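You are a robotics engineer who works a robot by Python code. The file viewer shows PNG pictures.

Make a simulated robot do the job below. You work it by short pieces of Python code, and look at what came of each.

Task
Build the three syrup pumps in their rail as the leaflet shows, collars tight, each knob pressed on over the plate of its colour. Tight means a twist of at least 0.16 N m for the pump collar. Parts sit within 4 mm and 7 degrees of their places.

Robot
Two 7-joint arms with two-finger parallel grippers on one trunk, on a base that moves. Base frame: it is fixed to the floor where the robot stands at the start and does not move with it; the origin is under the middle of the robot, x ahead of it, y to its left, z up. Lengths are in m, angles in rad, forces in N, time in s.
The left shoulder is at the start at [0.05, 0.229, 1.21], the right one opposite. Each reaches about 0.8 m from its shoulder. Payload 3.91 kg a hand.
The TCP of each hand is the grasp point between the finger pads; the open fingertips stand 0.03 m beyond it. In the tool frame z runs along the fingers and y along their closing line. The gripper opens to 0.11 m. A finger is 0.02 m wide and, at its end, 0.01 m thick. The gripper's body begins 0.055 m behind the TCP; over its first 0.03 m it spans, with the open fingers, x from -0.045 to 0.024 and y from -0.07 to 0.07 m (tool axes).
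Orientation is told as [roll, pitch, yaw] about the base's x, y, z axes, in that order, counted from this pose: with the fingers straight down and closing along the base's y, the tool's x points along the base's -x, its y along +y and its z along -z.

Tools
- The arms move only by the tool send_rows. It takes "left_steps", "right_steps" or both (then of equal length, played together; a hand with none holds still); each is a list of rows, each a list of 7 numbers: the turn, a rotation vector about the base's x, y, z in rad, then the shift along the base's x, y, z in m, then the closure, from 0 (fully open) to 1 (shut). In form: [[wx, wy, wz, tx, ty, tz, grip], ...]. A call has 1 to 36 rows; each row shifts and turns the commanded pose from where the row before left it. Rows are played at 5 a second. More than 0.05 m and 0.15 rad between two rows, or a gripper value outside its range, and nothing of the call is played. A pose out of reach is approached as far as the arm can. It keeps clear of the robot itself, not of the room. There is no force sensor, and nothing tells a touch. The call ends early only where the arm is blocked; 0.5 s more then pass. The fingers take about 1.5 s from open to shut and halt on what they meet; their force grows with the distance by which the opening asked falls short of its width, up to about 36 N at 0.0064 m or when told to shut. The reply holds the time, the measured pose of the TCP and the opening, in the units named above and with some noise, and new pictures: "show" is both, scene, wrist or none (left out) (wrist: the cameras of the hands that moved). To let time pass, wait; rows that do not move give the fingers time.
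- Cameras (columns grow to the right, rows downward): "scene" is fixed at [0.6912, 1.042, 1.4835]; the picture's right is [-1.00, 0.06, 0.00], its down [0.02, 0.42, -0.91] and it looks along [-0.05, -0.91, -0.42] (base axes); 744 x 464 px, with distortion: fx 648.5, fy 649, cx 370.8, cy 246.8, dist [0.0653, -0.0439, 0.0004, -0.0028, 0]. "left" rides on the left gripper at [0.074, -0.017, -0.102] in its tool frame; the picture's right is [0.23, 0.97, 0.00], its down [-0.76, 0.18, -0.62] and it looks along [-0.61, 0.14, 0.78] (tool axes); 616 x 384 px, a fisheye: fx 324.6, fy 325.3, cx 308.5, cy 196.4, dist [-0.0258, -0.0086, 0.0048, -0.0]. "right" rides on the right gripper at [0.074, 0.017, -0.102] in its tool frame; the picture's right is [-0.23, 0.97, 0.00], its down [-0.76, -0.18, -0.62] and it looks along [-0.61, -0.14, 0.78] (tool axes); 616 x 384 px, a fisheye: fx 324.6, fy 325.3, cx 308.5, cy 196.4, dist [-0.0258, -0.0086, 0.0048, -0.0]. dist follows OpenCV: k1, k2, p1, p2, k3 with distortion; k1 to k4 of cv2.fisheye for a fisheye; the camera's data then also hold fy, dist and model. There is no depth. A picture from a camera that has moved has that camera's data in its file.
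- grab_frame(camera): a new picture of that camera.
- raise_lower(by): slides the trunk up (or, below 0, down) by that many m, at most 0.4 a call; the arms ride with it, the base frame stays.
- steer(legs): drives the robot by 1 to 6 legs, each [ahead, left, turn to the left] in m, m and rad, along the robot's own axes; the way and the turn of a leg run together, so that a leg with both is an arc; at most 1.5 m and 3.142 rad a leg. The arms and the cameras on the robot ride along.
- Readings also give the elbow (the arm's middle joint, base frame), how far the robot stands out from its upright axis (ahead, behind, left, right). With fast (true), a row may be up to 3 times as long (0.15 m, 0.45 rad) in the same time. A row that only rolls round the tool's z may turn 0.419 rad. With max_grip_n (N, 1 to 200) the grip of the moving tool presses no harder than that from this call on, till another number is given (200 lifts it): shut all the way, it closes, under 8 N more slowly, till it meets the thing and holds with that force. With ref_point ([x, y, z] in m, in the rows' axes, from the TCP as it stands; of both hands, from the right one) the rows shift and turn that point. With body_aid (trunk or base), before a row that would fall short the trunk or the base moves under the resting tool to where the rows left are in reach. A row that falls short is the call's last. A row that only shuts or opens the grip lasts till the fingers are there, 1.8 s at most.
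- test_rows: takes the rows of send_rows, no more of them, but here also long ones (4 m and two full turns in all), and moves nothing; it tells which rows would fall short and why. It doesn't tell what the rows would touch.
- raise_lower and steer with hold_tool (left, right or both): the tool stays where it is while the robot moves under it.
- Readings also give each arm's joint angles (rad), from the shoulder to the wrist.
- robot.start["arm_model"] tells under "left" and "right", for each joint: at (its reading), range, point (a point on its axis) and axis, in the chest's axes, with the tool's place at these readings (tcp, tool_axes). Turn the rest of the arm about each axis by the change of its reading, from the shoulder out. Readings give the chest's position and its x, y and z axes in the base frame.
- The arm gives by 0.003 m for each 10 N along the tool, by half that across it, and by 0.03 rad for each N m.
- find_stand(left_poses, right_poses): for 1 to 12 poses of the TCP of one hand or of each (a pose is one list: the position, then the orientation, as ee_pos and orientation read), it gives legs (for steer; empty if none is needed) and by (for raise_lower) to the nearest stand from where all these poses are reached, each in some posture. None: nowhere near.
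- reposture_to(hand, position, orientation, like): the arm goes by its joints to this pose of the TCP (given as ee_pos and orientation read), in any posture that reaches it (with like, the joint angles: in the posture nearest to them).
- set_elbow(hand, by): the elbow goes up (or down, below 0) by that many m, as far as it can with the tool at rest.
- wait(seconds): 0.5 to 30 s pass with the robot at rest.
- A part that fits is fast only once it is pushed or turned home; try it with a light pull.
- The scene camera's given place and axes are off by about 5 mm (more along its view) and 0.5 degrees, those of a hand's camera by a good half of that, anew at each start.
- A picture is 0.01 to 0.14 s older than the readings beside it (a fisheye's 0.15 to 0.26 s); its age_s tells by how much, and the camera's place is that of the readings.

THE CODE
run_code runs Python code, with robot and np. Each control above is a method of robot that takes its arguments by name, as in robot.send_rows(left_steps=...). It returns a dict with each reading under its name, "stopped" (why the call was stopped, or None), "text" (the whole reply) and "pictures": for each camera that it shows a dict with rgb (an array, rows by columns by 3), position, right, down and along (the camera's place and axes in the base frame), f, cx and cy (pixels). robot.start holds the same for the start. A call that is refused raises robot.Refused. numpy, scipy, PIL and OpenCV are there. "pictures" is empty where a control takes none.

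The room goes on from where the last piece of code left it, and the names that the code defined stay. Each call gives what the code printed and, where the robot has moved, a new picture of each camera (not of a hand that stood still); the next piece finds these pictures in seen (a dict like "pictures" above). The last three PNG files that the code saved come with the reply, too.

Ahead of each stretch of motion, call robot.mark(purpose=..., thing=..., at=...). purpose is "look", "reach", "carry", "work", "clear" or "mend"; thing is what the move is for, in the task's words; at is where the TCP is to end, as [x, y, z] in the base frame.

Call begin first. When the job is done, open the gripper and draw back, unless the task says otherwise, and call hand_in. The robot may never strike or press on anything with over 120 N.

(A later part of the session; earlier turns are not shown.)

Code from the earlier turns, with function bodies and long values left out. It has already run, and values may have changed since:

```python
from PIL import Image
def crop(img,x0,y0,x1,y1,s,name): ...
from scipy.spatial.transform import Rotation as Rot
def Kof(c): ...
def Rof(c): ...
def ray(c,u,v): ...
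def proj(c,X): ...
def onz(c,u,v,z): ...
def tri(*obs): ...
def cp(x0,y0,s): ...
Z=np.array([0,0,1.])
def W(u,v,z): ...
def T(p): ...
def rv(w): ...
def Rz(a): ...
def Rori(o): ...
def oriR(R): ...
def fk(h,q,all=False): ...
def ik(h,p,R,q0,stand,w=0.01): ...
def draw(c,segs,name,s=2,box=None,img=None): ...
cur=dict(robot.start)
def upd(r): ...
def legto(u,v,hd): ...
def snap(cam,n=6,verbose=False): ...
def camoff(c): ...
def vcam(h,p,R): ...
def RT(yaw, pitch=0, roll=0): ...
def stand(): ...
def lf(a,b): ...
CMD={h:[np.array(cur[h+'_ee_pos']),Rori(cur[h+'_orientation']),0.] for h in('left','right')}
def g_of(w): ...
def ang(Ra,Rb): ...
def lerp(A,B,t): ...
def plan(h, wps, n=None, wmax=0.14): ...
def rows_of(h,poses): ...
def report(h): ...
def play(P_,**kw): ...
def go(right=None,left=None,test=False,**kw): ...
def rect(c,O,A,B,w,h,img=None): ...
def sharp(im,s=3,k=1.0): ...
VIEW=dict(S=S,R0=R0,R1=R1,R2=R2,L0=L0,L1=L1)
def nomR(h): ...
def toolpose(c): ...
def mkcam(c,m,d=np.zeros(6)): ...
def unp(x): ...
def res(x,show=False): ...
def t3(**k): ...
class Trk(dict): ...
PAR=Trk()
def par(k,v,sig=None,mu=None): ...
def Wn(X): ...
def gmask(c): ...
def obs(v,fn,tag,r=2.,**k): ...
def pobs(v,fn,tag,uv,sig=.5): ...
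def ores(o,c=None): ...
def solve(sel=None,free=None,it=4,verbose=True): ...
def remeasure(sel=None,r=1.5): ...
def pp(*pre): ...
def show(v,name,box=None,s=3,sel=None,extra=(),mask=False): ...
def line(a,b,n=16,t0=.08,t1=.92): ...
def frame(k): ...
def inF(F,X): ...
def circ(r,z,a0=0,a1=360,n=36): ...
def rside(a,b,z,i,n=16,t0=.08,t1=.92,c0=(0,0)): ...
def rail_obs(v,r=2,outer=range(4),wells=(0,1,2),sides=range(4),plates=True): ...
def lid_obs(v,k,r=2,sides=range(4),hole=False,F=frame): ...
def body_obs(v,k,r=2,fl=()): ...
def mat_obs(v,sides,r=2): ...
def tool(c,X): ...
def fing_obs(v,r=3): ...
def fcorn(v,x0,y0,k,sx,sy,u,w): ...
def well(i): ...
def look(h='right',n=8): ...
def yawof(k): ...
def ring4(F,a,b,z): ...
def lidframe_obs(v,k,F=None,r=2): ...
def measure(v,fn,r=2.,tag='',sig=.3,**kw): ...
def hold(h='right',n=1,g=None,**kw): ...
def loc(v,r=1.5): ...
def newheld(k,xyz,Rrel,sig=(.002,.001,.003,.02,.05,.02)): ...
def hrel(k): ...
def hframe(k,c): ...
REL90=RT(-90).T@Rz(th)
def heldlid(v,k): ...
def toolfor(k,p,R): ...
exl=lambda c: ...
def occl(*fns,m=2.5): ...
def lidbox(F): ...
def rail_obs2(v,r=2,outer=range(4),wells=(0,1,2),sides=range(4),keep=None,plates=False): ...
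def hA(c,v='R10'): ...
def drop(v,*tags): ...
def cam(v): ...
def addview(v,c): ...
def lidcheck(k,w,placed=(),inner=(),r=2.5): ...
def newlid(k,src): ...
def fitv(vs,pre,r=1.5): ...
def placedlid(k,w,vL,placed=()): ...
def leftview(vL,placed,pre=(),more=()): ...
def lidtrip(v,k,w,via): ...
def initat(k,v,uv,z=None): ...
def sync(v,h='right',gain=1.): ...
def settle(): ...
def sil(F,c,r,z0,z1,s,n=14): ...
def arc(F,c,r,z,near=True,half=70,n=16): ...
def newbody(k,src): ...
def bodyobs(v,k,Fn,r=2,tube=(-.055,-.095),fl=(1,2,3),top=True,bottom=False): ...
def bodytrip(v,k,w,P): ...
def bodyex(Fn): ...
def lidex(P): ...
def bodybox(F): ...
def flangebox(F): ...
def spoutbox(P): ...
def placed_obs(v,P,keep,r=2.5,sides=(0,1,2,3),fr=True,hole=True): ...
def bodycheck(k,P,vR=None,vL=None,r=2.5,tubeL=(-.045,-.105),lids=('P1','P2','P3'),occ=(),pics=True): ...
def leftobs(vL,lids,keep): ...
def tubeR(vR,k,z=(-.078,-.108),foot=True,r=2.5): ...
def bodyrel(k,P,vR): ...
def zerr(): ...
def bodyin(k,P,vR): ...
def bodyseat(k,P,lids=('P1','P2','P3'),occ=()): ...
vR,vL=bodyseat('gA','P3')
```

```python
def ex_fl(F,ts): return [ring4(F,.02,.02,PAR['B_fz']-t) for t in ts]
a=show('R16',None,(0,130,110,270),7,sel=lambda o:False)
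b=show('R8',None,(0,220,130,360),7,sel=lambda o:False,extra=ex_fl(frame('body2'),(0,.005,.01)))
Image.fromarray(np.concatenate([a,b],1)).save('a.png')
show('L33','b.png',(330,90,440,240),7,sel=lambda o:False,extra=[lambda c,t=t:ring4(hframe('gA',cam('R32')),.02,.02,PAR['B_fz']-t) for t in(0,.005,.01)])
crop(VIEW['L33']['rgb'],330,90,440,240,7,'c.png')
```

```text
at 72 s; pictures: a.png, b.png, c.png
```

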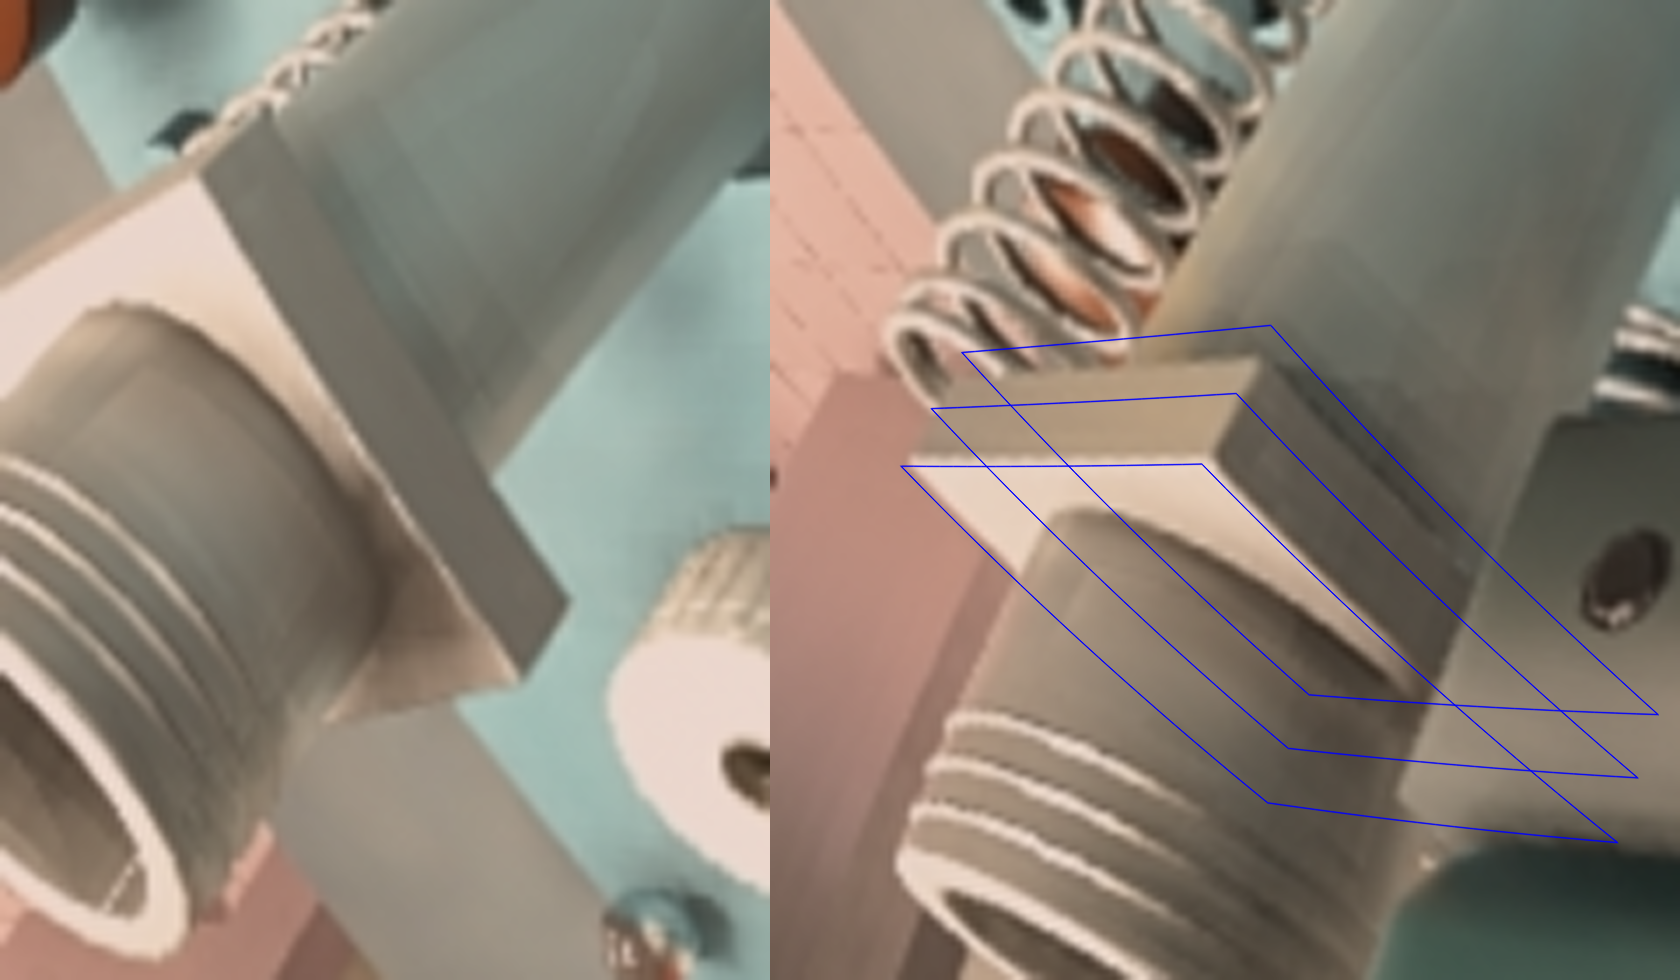

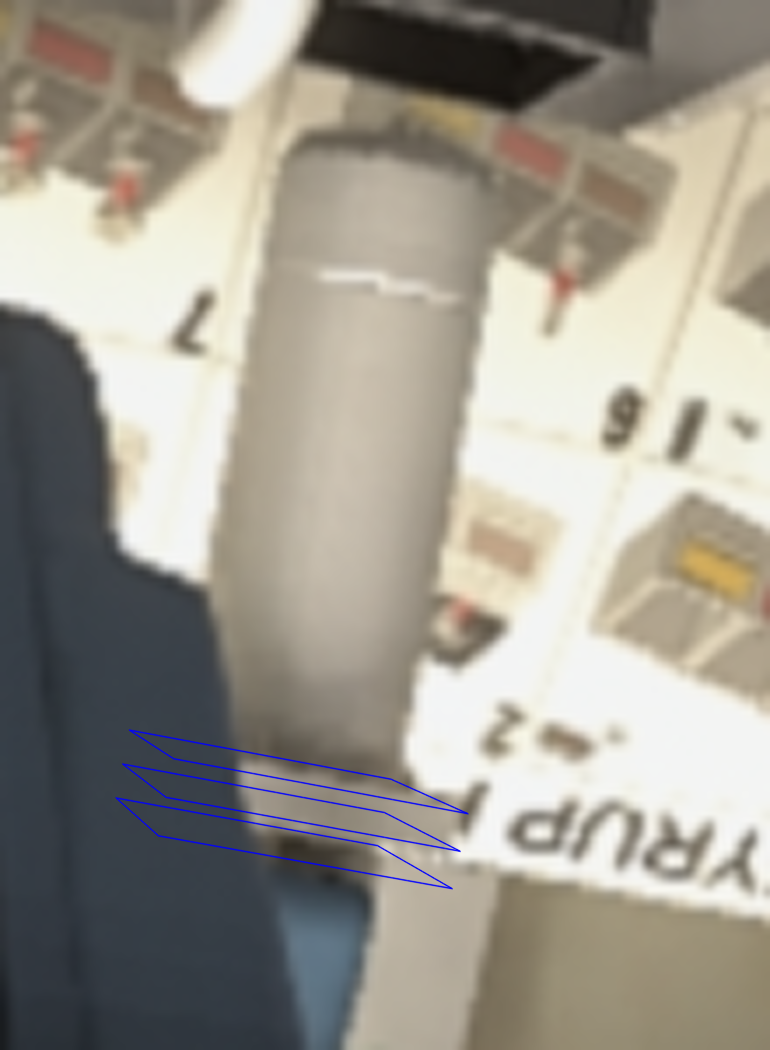

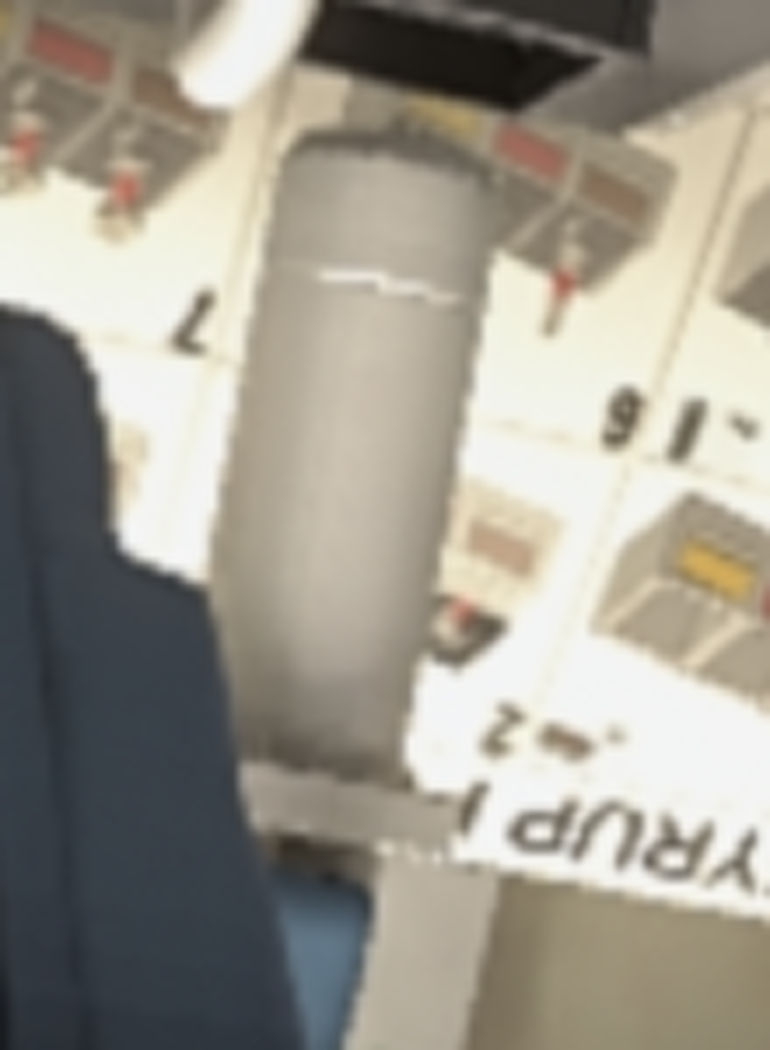

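```python
def release(w,thing,back=0.):
    c0=CMD['right'][0].copy(); robot.mark(purpose='clear',thing=thing,at=list(c0+Z*.06))
    if back>0: go(right=[(c0+Z*back,None,None,.004)])
    hold(g=g_of(w)); return CMD['right'][0].copy()
def tobody(src,k,c0):
    p=frame(src)[0]; robot.mark(purpose='reach',thing='pump body',at=list(p+Z*.012))
    go(right=[(c0+Z*.06,None,None,.03,.025),(p+Z*.095,RT(yawof(src)-90),g_of(.052),.045,.03),(p+Z*.045,None,g_of(.05),.02)]); settle()
    vR=look(); newbody(k,src); bodyobs(vR,k,lambda c:frame(k),4,tube=None,fl=()); fitv([vR],[k+'_u',k+'_v'],2.5)
    bodyobs(vR,k,lambda c:frame(k),2,tube=(-.088,-.108)); fitv([vR],[k+'_']); show(vR,'a.png',(130,0,500,280),3)
    return vR
c0=release(.05,'first pump body',.003)
vR=tobody('body2','bodyB',c0)
vL=look('left'); leftobs(vL,('P1','P2','P3'),occl(*[(lambda c,j=j:spoutbox(j)) for j in('P1','P2','P3')])); fitv([vL],[])
def seated(k,P):
    for n,x,s in zip('uvza',(PAR[P+'_u'],PAR[P+'_v'],PAR[P+'_z']+.035,PAR[P+'_a']),(.0012,.0012,.002,.04)): par(f'{k}_{n}',x,s)
seated('Q3','P3')
show(vL,'b.png',(330,20,490,140),7,sel=lambda o:False,extra=bodyex(lambda c:frame('Q3'))[:2])
```

```text
right at [0.6581 0.3452 0.9573] err mm [3.  0.1 2.5] rot mrad [ 3. -2. -0.] w 0.0315 q [1.407, 0.096, -1.443, 0.75, -1.77, 1.52, -0.15] chest z 1.2122 t 72.0
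right at [0.658 0.345 0.956] err mm [ 2.9 -0.2  1.2] rot mrad [ 4. -3. -0.] w 0.05 q [1.405, 0.098, -1.445, 0.752, -1.772, 1.517, -0.148] chest z 1.2122 t 72.8
right at [ 0.6892 -0.229   0.958 ] err mm [-1.1 -2.3 -1.7] rot mrad [-1. -1.  3.] w 0.0504 q [1.208, 2.009, -1.527, 2.115, -1.592, 1.248, -0.791] chest z 1.2035 t 77.0
right at [ 0.6892 -0.2289  0.9582] err mm [-1.1 -2.1 -1.5] rot mrad [-1. -3.  3.] w 0.0504 q [1.21, 2.009, -1.527, 2.115, -1.592, 1.248, -0.789] chest z 1.2034 t 77.5
R36:52/0.18 
d_R36_0=0.0(0.8)  d_R36_1=0.0(0.8)  d_R36_2=-0.2(0.5)  d_R36_3=0.1(1.2)  d_R36_4=0.0(1.2)  d_R36_5=0.0(1.2)  bodyB_u=690.0(0.8)  bodyB_v=-227.9(0.9)
R36:110/0.22 
d_R36_0=0.0(0.8)  d_R36_1=0.0(0.8)  d_R36_2=0.1(0.5)  d_R36_3=1.1(1.1)  d_R36_4=0.3(1.0)  d_R36_5=0.0(1.2)  bodyB_u=690.0(0.8)  bodyB_v=-228.0(0.8)  bodyB_z=914.7(0.4)  bodyB_a=106.5(4.8)
L37:235/0.29 
d_L37_0=-0.6(0.2)  d_L37_1=-0.1(0.2)  d_L37_2=0.1(0.2)  d_L37_3=-1.4(0.7)  d_L37_4=0.8(1.0)  d_L37_5=0.3(0.9)
at 78 s; pictures: scene, right, a.png, b.png
```

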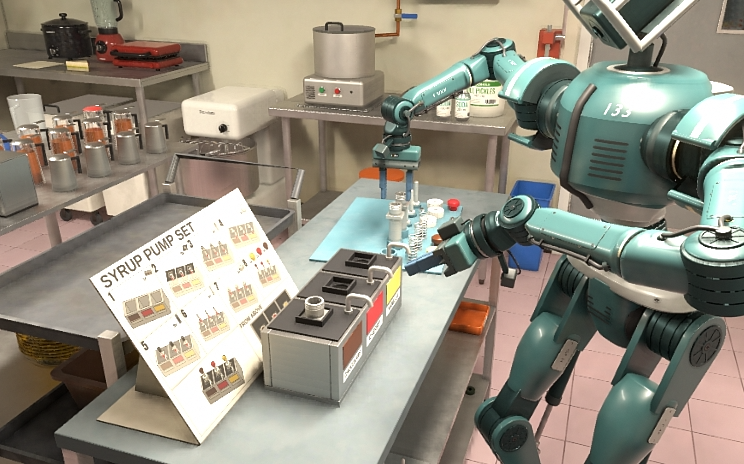

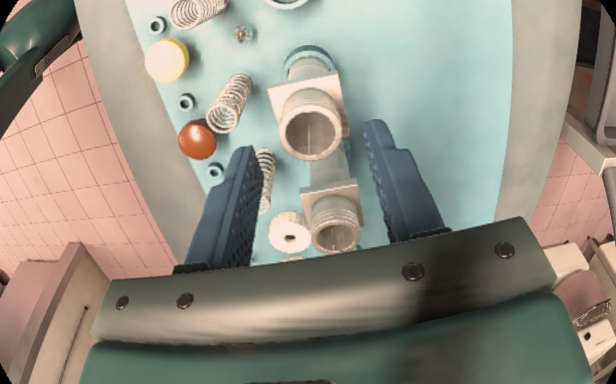

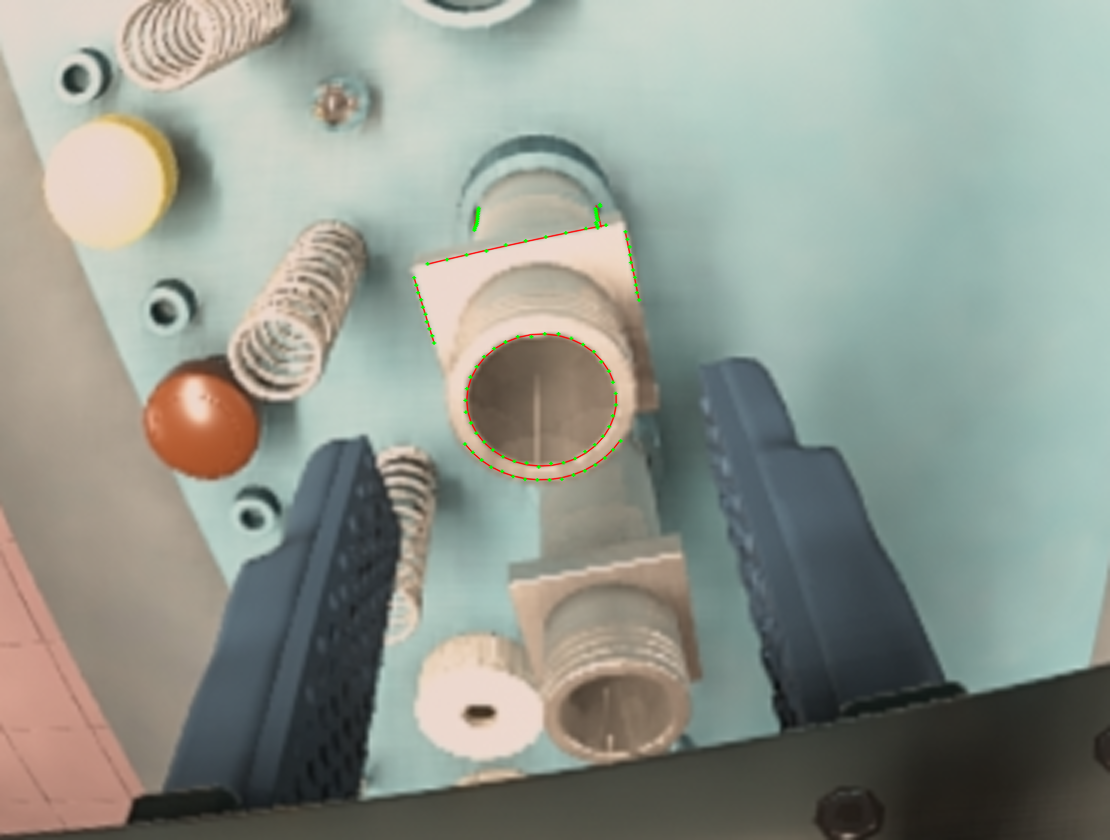

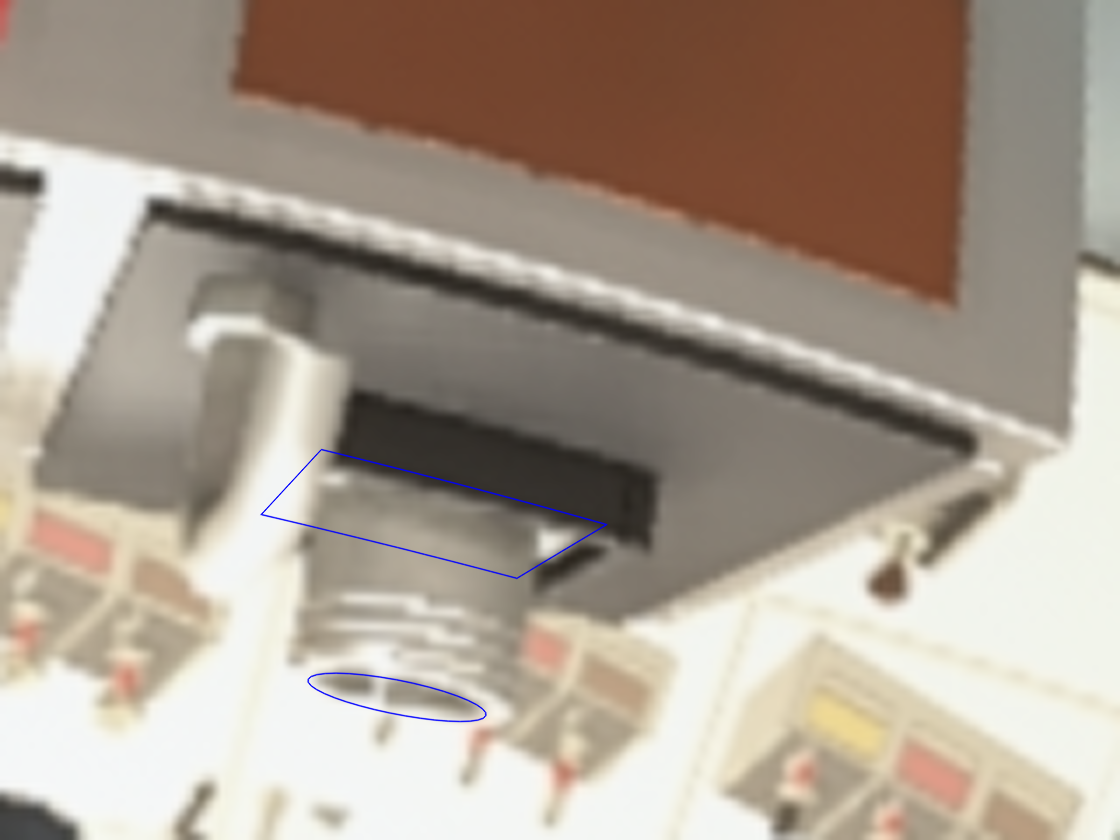

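```python
def bodycheck(k,P,r=2.5,lids=('P1','P2','P3'),occ=()):
    newheld(k,(0,0,.0115),REL90,(.002,.001,.003,.005,.03,.03))
    vR=look(); vL=look('left'); H=lambda c:hframe(k,cam(vR))
    bodyobs(vR,k,lambda c:hframe(k,c),r+2.5,tube=None,fl=(2,))
    s=lambda o:o['v']==vR and o['tag'].startswith(k); f=lambda x:x in(k+'_x',k+'_y',k+'_z',k+'_c')
    solve(s,f,verbose=False); remeasure(s,2); solve(s,f,verbose=False)
    kp=occl(lambda c:bodybox(H(c)),lambda c:flangebox(H(c)),lambda c:spoutbox(P))
    placed_obs(vR,P,kp,r+.5,sides=(0,1,3),fr=False,hole=False); rail_obs2(vR,r,outer={'P3':(1,3,2),'P2':(1,3),'P1':(1,3)}[P],wells=(),keep=kp)
    leftobs(vL,lids,occl(lambda c:bodybox(H(c)),*[(lambda c,j=j:spoutbox(j)) for j in lids],*occ))
    ks=occl(*[(lambda c,j=j:spoutbox(j)) for j in lids],m=1)
    for sg in(1,-1): obs(vL,lambda c,sg=sg:sil(H(c),c,PAR['B_rt'],-.045,-.11,sg,20),f'{k}_t{sg}',r+1,minc=4,keep=ks)
    fitv([vR,vL],[k+'_',P+'_'])
    placed_obs(vR,P,kp,2,sides=(0,1,3)); tubeR(vR,k); fitv([vR,vL],[k+'_',P+'_']); bodyrel(k,P,vR)
    x=int(proj(cam(vL),frame(P)[0])[0]); show(vR,'a.png',(180,0,460,250),4); show(vL,'b.png',(max(x-110,0),0,x+110,230),4)
    return vR,vL
def bodytrip(v,k,w,P):
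    sync(v,gain=.75); p=frame(k)[0]; R=RT(yawof(k)-90)
    go(right=[(p+Z*.03,R,None,.012,.005),(p+Z*.0125,None,g_of(.042),.009)])
    hold(g=1.,max_grip_n=30)
    if not .027<cur['right_width']<.034: raise Exception('bad grip')
    tgt=frame(P)[0]+Z*(.012+.120+.022)
    robot.mark(purpose='carry',thing='pump body',at=list(tgt-Z*.107))
    c0=CMD['right'][0].copy(); Rt=RT(np.degrees(PAR[P+'_a'])-90)
    mv=[(c0+Z*.03,None,None,.012),(c0+W(0,.01,.165),None,None,.035,.05),(tgt+Z*.022,Rt,None,.045,.015),(tgt+Z*.008,None,None,.012),(tgt,None,None,.005)]
    go(right=mv); settle()
bodytrip(vR,'bodyB',2,'P2')
vR,vL=bodycheck('gB','P2')
```

```text
right at [ 0.689  -0.2258  0.9251] err mm [-1.   2.2 -2.1] rot mrad [ 4.  0. -1.] w 0.0421 q [1.171, 1.962, -1.602, 2.087, -1.639, 1.143, -0.759] chest z 1.2034 t 79.3
right at [ 0.689  -0.2258  0.925 ] err mm [-1.   2.2 -2.2] rot mrad [ 4. -1. -1.] w 0.0318 q [1.171, 1.962, -1.602, 2.089, -1.641, 1.143, -0.759] chest z 1.2034 t 80.1
right at [0.6575 0.2304 1.063 ] err mm [-0.   1.3 -0.9] rot mrad [4. 5. 1.] w 0.0315 q [1.485, 0.541, -1.335, 1.436, -1.667, 1.745, 0.086] chest z 1.2208 t 84.5
right at [0.6574 0.2304 1.0631] err mm [-0.1  1.3 -0.8] rot mrad [4. 5. 1.] w 0.0315 q [1.485, 0.543, -1.335, 1.436, -1.667, 1.745, 0.086] chest z 1.2208 t 85.0
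L39:266/0.24 R38:150/0.17 
P2_u=655.3(0.1)  P2_v=229.0(0.1)  P2_z=911.3(0.1)  P2_a=3.2(2.4)  gB_x=-0.8(0.2)  gB_y=-0.2(0.1)  gB_z=10.5(0.2)  gB_a=-1.6(4.6)  gB_b=-4.7(3.5)  gB_c=-1.7(6.3)  d_R38_0=0.4(0.2)  d_R38_1=0.3(0.3)  d_R38_2=2.8(0.2)  d_R38_3=-0.4(1.1)  d_R38_4=0.2(1.2)  d_R38_5=0.2(1.0)  d_L39_0=-0.3(0.2)  d_L39_1=0.7(0.2)  d_L39_2=0.5(0.2)  d_L39_3=-1.1(0.7)  d_L39_4=0.6(1.0)  d_L39_5=0.3(0.9)
L39:266/0.26 R38:215/0.19 
P2_u=655.3(0.1)  P2_v=229.1(0.1)  P2_z=911.3(0.1)  P2_a=3.3(2.2)  gB_x=-0.8(0.2)  gB_y=-0.1(0.1)  gB_z=10.5(0.2)  gB_a=0.3(1.1)  gB_b=-6.4(1.6)  gB_c=-1.0(6.1)  d_R38_0=0.5(0.2)  d_R38_1=0.3(0.2)  d_R38_2=2.9(0.2)  d_R38_3=-0.5(1.1)  d_R38_4=0.5(1.1)  d_R38_5=0.2(1.0)  d_L39_0=-0.3(0.2)  d_L39_1=0.8(0.2)  d_L39_2=0.5(0.2)  d_L39_3=-1.1(0.7)  d_L39_4=0.6(1.0)  d_L39_5=0.3(0.9)
foot rel hole mm [ 2.3275  0.1012 26.8332] top [  2.9895   0.4559 143.3837] rot [-3.0318  5.6854 -2.6221]
at 85 s; pictures: scene, right, a.png, b.png
```

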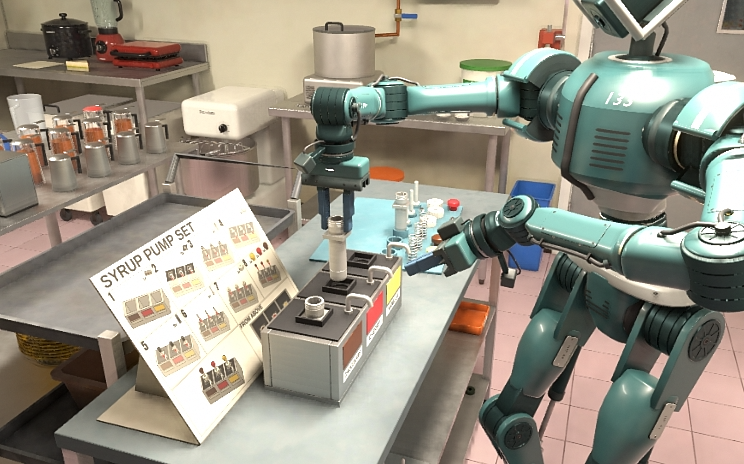

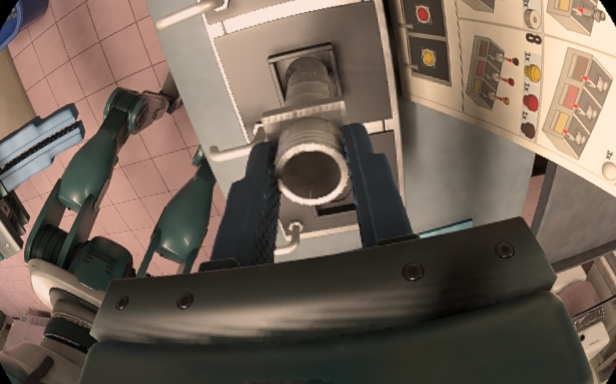

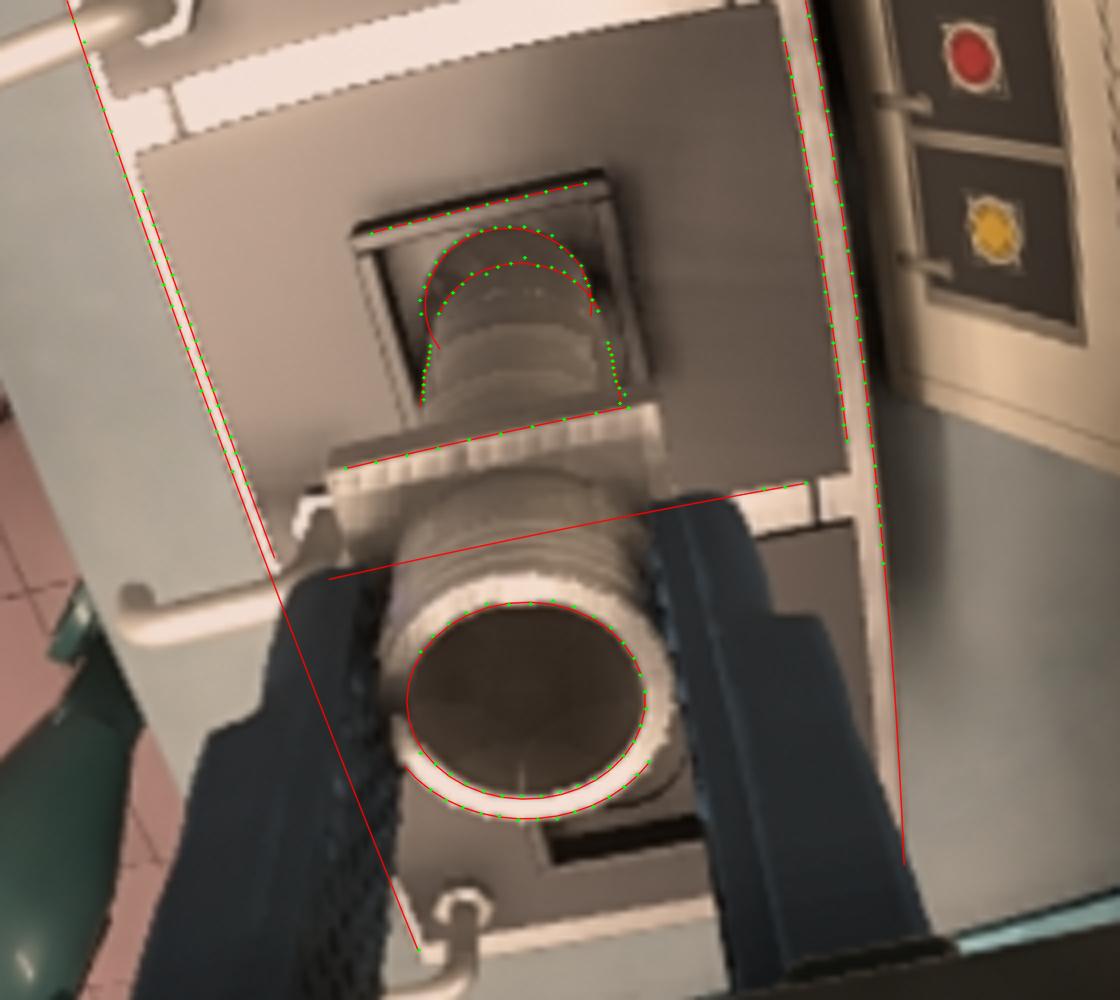

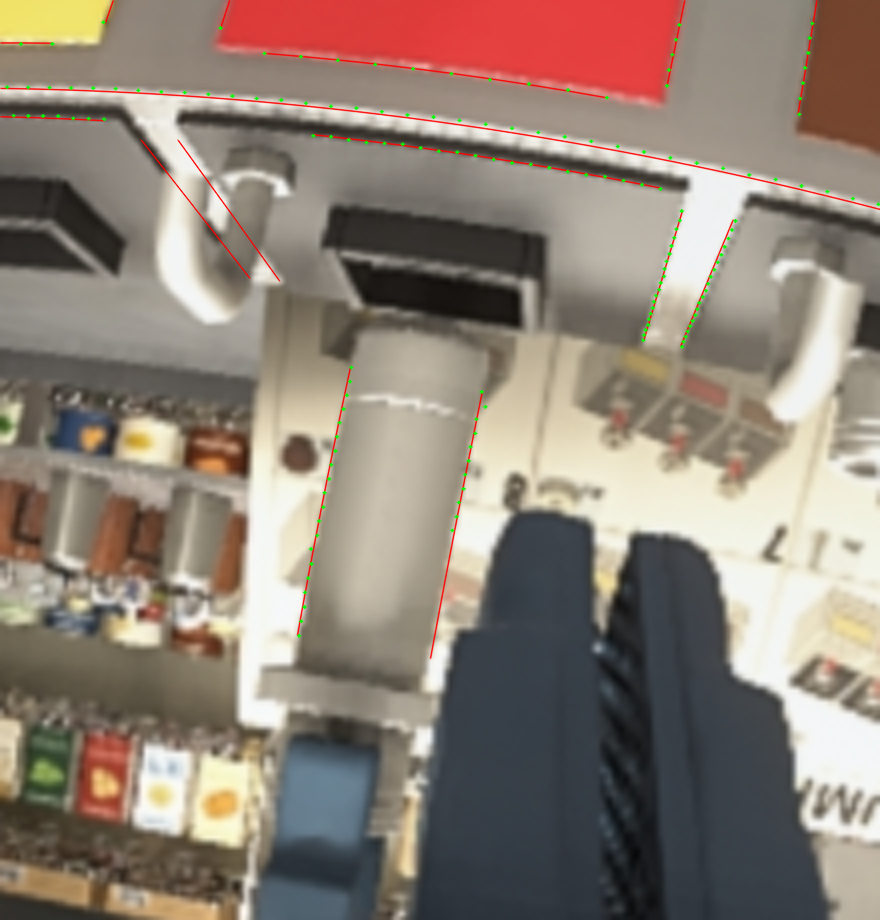

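```python
def bodyin(k,P,vR):
    sync(vR,gain=.9); Fp=frame(P)
    at=lambda h:toolfor(k,Fp[0]+Z*h,Fp[1])
    go(right=[(*at(.129),None,.007),(*at(.105),None,.007)])
    if zerr()>.005: raise Exception('blocked at the hole')
    go(right=[(*at(.052),None,.016),(*at(.0345),None,.006)]); settle()
bodyin('gB','P2',vR)
vR,vL=bodyseat('gB','P2')
```

```text
right at [0.6545 0.2292 1.0242] err mm [-0.9 -0.6 -2.6] rot mrad [-0. -3. -2.] w 0.0315 q [1.422, 0.552, -1.365, 1.461, -1.716, 1.677, 0.098] chest z 1.2208 t 86.7
right at [0.6558 0.2305 0.9575] err mm [0.4 0.7 1.2] rot mrad [-0. -5. -2.] w 0.0315 q [1.323, 0.543, -1.405, 1.431, -1.791, 1.569, 0.077] chest z 1.2146 t 88.5
right at [0.6557 0.2305 0.9575] err mm [0.3 0.7 1.2] rot mrad [-0. -5. -2.] w 0.0315 q [1.323, 0.543, -1.405, 1.431, -1.791, 1.571, 0.079] chest z 1.2145 t 89.0
L41:235/0.29 R40:148/0.21 
gB_x=-0.3(0.4)  gB_y=-0.1(0.1)  gB_z=10.1(0.5)  d_R40_0=-0.2(0.1)  d_R40_1=0.3(0.1)  d_R40_2=0.3(0.1)  d_R40_3=-1.0(1.0)  d_R40_4=0.4(1.2)  d_R40_5=-0.3(0.9)  d_L41_0=-0.1(0.2)  d_L41_1=0.7(0.2)  d_L41_2=0.5(0.2)  d_L41_3=-1.2(0.7)  d_L41_4=0.6(1.0)  d_L41_5=0.8(0.9)
foot rel hole mm [  0.9964   1.1336 -79.7203] top [ 0.5183  1.2716 36.8315] rot [-1.1921 -4.0994 -2.4779]
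at 89 s; pictures: scene, right, a.png, b.png
```

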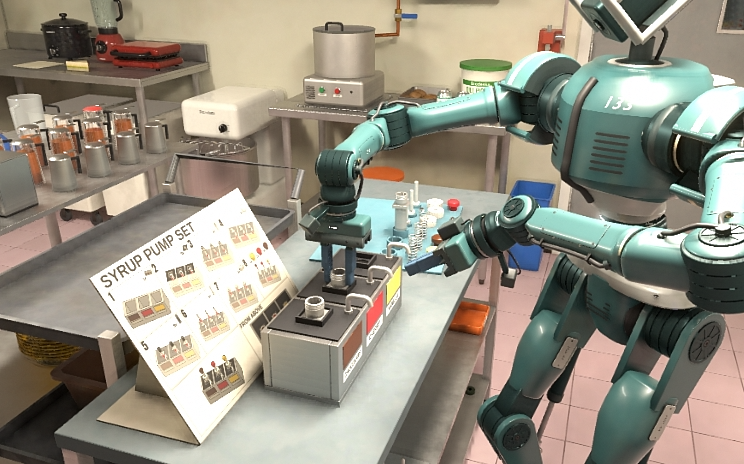

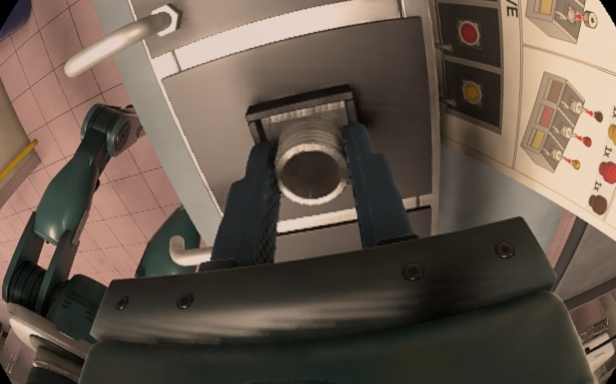

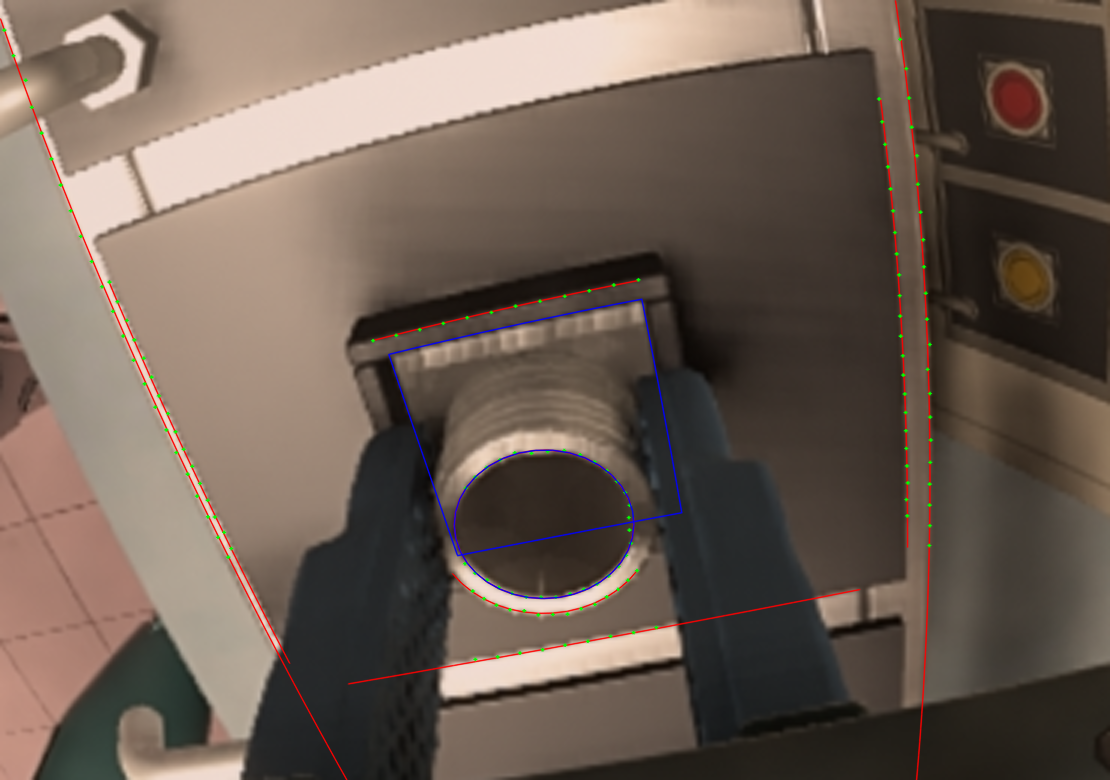

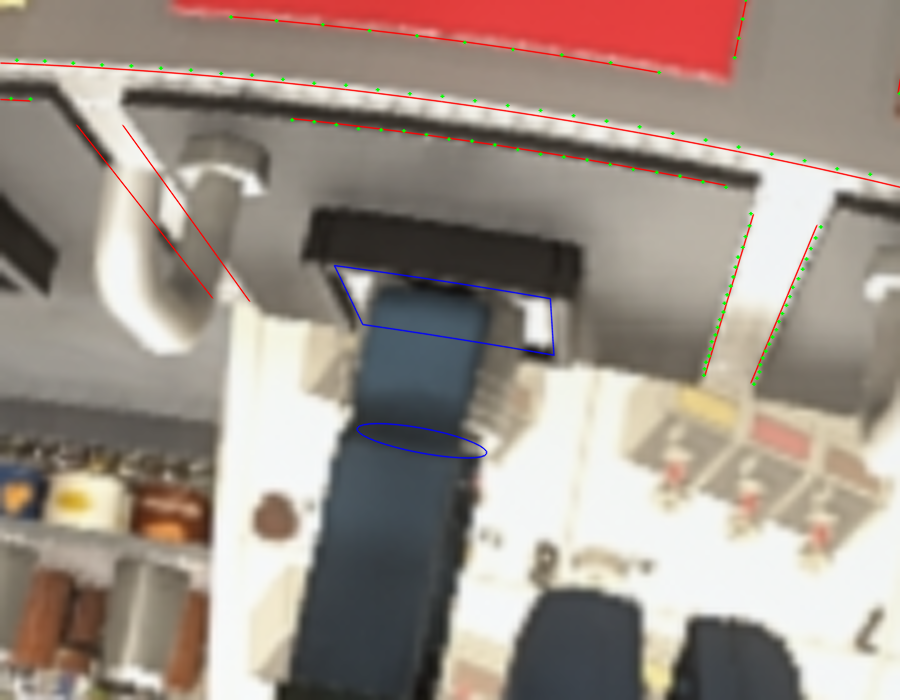

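```python
c0=release(.05,'second pump body')
vR=tobody('body3','bodyC',c0)
vL=look('left'); leftobs(vL,('P1','P2','P3'),occl(*[(lambda c,j=j:spoutbox(j)) for j in('P1','P2','P3')])); fitv([vL],[])
seated('Q2','P2')
show(vL,'b.png',(200,10,480,140),5,sel=lambda o:False,extra=bodyex(lambda c:frame('Q3'))[:1]+bodyex(lambda c:frame('Q2'))[:1])
```

```text
right at [0.6565 0.2307 0.9556] err mm [ 1.1  0.9 -0.7] rot mrad [-0. -5. -2.] w 0.0501 q [1.321, 0.543, -1.405, 1.431, -1.792, 1.569, 0.079] chest z 1.2145 t 89.6
right at [ 0.6981 -0.3017  0.9574] err mm [ 0.1  0.3 -2.3] rot mrad [ 2. -4. -2.] w 0.0505 q [1.246, 2.124, -1.632, 1.986, -1.55, 1.19, -1.037] chest z 1.213 t 93.8
right at [ 0.6981 -0.3017  0.9572] err mm [ 0.1  0.3 -2.5] rot mrad [ 2. -4. -2.] w 0.0505 q [1.246, 2.122, -1.632, 1.986, -1.55, 1.189, -1.037] chest z 1.213 t 94.3
R42:35/0.79 
d_R42_0=-0.0(0.8)  d_R42_1=-0.0(0.8)  d_R42_2=-0.4(0.6)  d_R42_3=0.1(1.2)  d_R42_4=-0.0(1.2)  d_R42_5=-0.0(1.2)  bodyC_u=698.7(0.8)  bodyC_v=-300.7(0.9)
R42:87/0.64 
d_R42_0=-0.0(0.8)  d_R42_1=-0.0(0.8)  d_R42_2=0.4(0.5)  d_R42_3=1.0(1.1)  d_R42_4=0.6(1.0)  d_R42_5=-0.0(1.2)  bodyC_u=698.2(0.8)  bodyC_v=-301.1(0.8)  bodyC_z=914.6(0.4)  bodyC_a=169.1(6.1)
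L43:235/0.27 
d_L43_0=-0.2(0.2)  d_L43_1=0.7(0.2)  d_L43_2=0.4(0.2)  d_L43_3=-1.3(0.7)  d_L43_4=0.7(1.0)  d_L43_5=0.7(0.9)
at 94 s; pictures: scene, right, a.png, b.png
```

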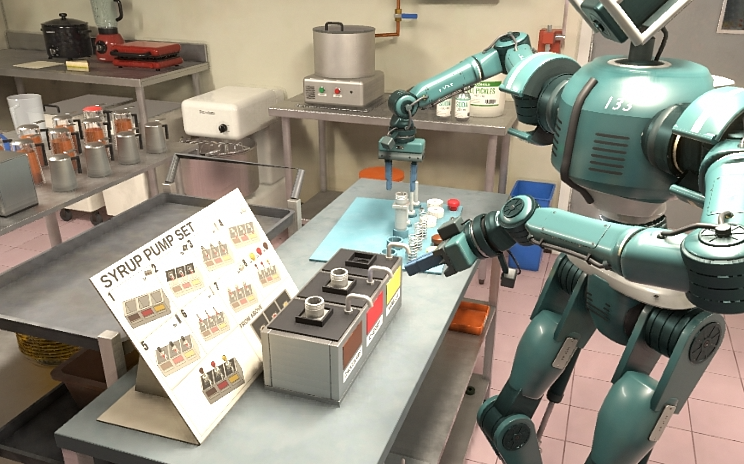

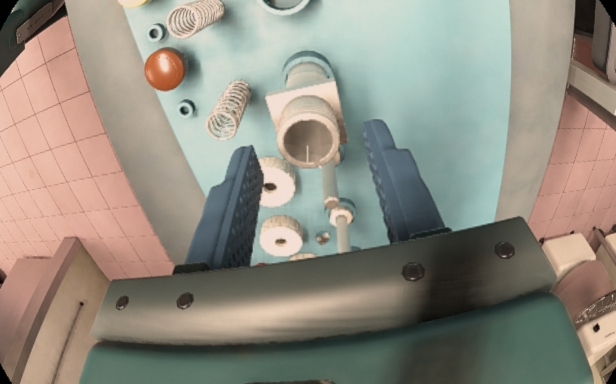

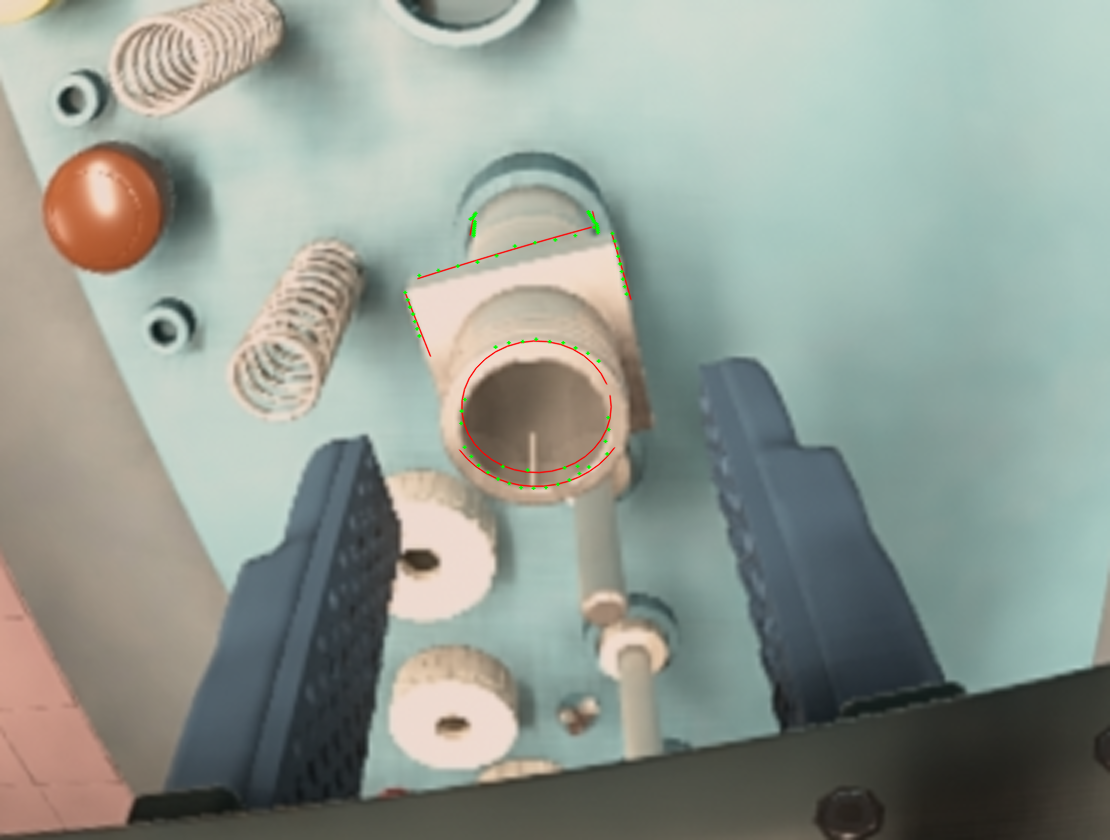

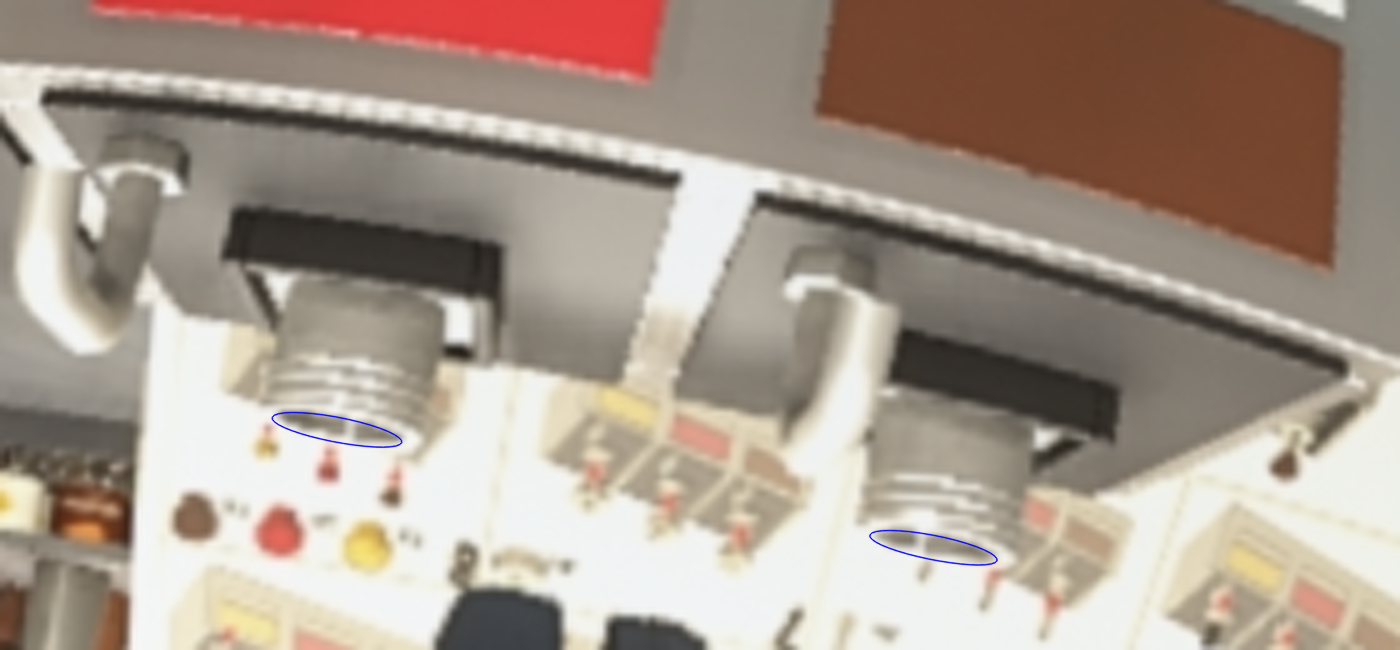

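```python
def bodyobs(v,k,Fn,r=2,tube=(-.055,-.095),fl=(1,2,3),top=True,bottom=False):
    if top:
        obs(v,lambda c:inF(Fn(c),circ(PAR['B_ri'],0,5,355)),f'{k}_in',r,pol=-1)
        if r<=2.5: obs(v,lambda c:arc(Fn(c),c,PAR['B_ro'],0,False,60),f'{k}_out',r,pol=1)
    for i in fl: obs(v,lambda c,i=i:inF(Fn(c),rside(PAR['B_f'],PAR['B_f'],PAR['B_fz'],i,10,*{1:(.6,.95),2:(.08,.92),3:(.05,.4)}[i])),f'{k}_f{i}',r,pol=1)
    if tube:
        for s in(1,-1): obs(v,lambda c,s=s:sil(Fn(c),c,PAR['B_rt'],*tube,s),f'{k}_t{s}',r,minc=4)
drop(vR,'bodyC'); newbody('bodyC','body3'); initat('bodyC',vR,cp(130,0,3)(536,423))
bodyobs(vR,'bodyC',lambda c:frame('bodyC'),2.5,tube=(-.088,-.108)); fitv([vR],['bodyC_']); show(vR,'a.png',(230,30,400,200),5)
```

```text
bodyC [ 0.6979 -0.3038  0.9147]
R42:108/0.21 
d_R42_0=0.0(0.8)  d_R42_1=0.0(0.8)  d_R42_2=0.3(0.5)  d_R42_3=1.4(1.1)  d_R42_4=1.6(1.0)  d_R42_5=-0.0(1.2)  bodyC_u=697.6(0.8)  bodyC_v=-304.2(0.8)  bodyC_z=914.6(0.4)  bodyC_a=109.1(5.1)
at 94 s; pictures: a.png
```

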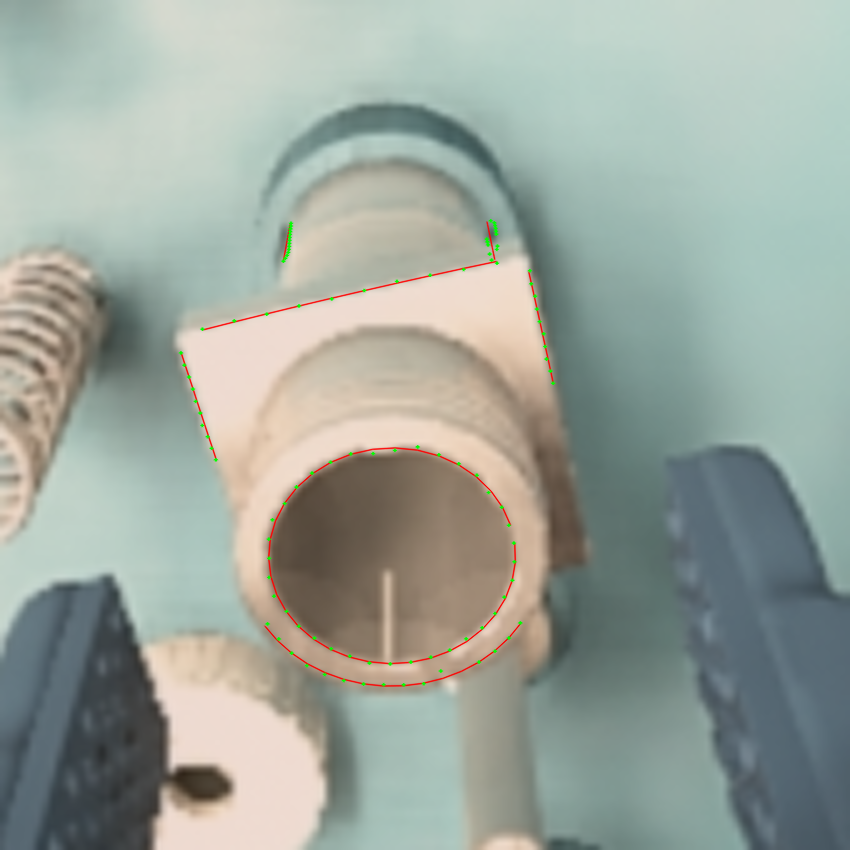

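```python
bodytrip(vR,'bodyC',1,'P1')
vR,vL=bodycheck('gC','P1')
```

```text
right at [ 0.6947 -0.3045  0.9272] err mm [-2.9 -0.3  0.1] rot mrad [ 1. -4. -3.] w 0.0413 q [1.267, 2.089, -1.752, 1.958, -1.6, 1.098, -1.035] chest z 1.2152 t 96.1
right at [ 0.6948 -0.3046  0.9271] err mm [-2.7 -0.4 -0. ] rot mrad [ 1. -4. -3.] w 0.0316 q [1.267, 2.089, -1.752, 1.958, -1.6, 1.098, -1.035] chest z 1.2152 t 96.9
right at [0.6577 0.1139 1.0641] err mm [-0.1 -0.3 -0.9] rot mrad [ 1. -8.  1.] w 0.0316 q [1.442, 0.904, -1.265, 1.852, -1.599, 1.789, 0.136] chest z 1.2103 t 101.0
right at [0.6576 0.1137 1.0643] err mm [-0.2 -0.5 -0.7] rot mrad [ 1. -8.  1.] w 0.0316 q [1.442, 0.904, -1.265, 1.852, -1.599, 1.789, 0.136] chest z 1.2103 t 101.5
L45:273/0.22 R44:130/0.19 
P1_u=655.6(0.1)  P1_v=113.4(0.5)  P1_z=911.4(0.1)  P1_a=3.9(3.4)  gC_x=0.9(0.2)  gC_y=-0.2(0.1)  gC_z=12.2(0.4)  gC_a=-2.9(4.7)  gC_b=4.6(4.9)  gC_c=3.0(6.2)  d_R44_0=-0.6(0.2)  d_R44_1=1.4(0.4)  d_R44_2=2.7(0.2)  d_R44_3=0.4(1.2)  d_R44_4=0.5(1.2)  d_R44_5=0.6(1.1)  d_L45_0=-0.2(0.2)  d_L45_1=0.7(0.2)  d_L45_2=0.3(0.2)  d_L45_3=-0.7(0.7)  d_L45_4=0.4(1.0)  d_L45_5=0.2(0.9)
L45:274/0.23 R44:183/0.18 
P1_u=655.6(0.1)  P1_v=113.8(0.3)  P1_z=911.4(0.1)  P1_a=4.5(2.7)  gC_x=1.2(0.2)  gC_y=-0.3(0.1)  gC_z=12.0(0.4)  gC_a=-5.4(1.2)  gC_b=-5.5(1.6)  gC_c=2.2(5.9)  d_R44_0=-0.5(0.2)  d_R44_1=1.8(0.3)  d_R44_2=2.7(0.2)  d_R44_3=0.5(1.1)  d_R44_4=0.5(1.1)  d_R44_5=0.6(1.1)  d_L45_0=-0.2(0.2)  d_L45_1=0.7(0.2)  d_L45_2=0.3(0.2)  d_L45_3=-0.7(0.7)  d_L45_4=0.5(1.0)  d_L45_5=0.2(0.9)
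foot rel hole mm [ 2.3876  2.2943 27.0605] top [  1.0522   2.84   143.6045] rot [ -4.7117 -11.4451  -3.6359]
at 102 s; pictures: scene, right, a.png, b.png
```

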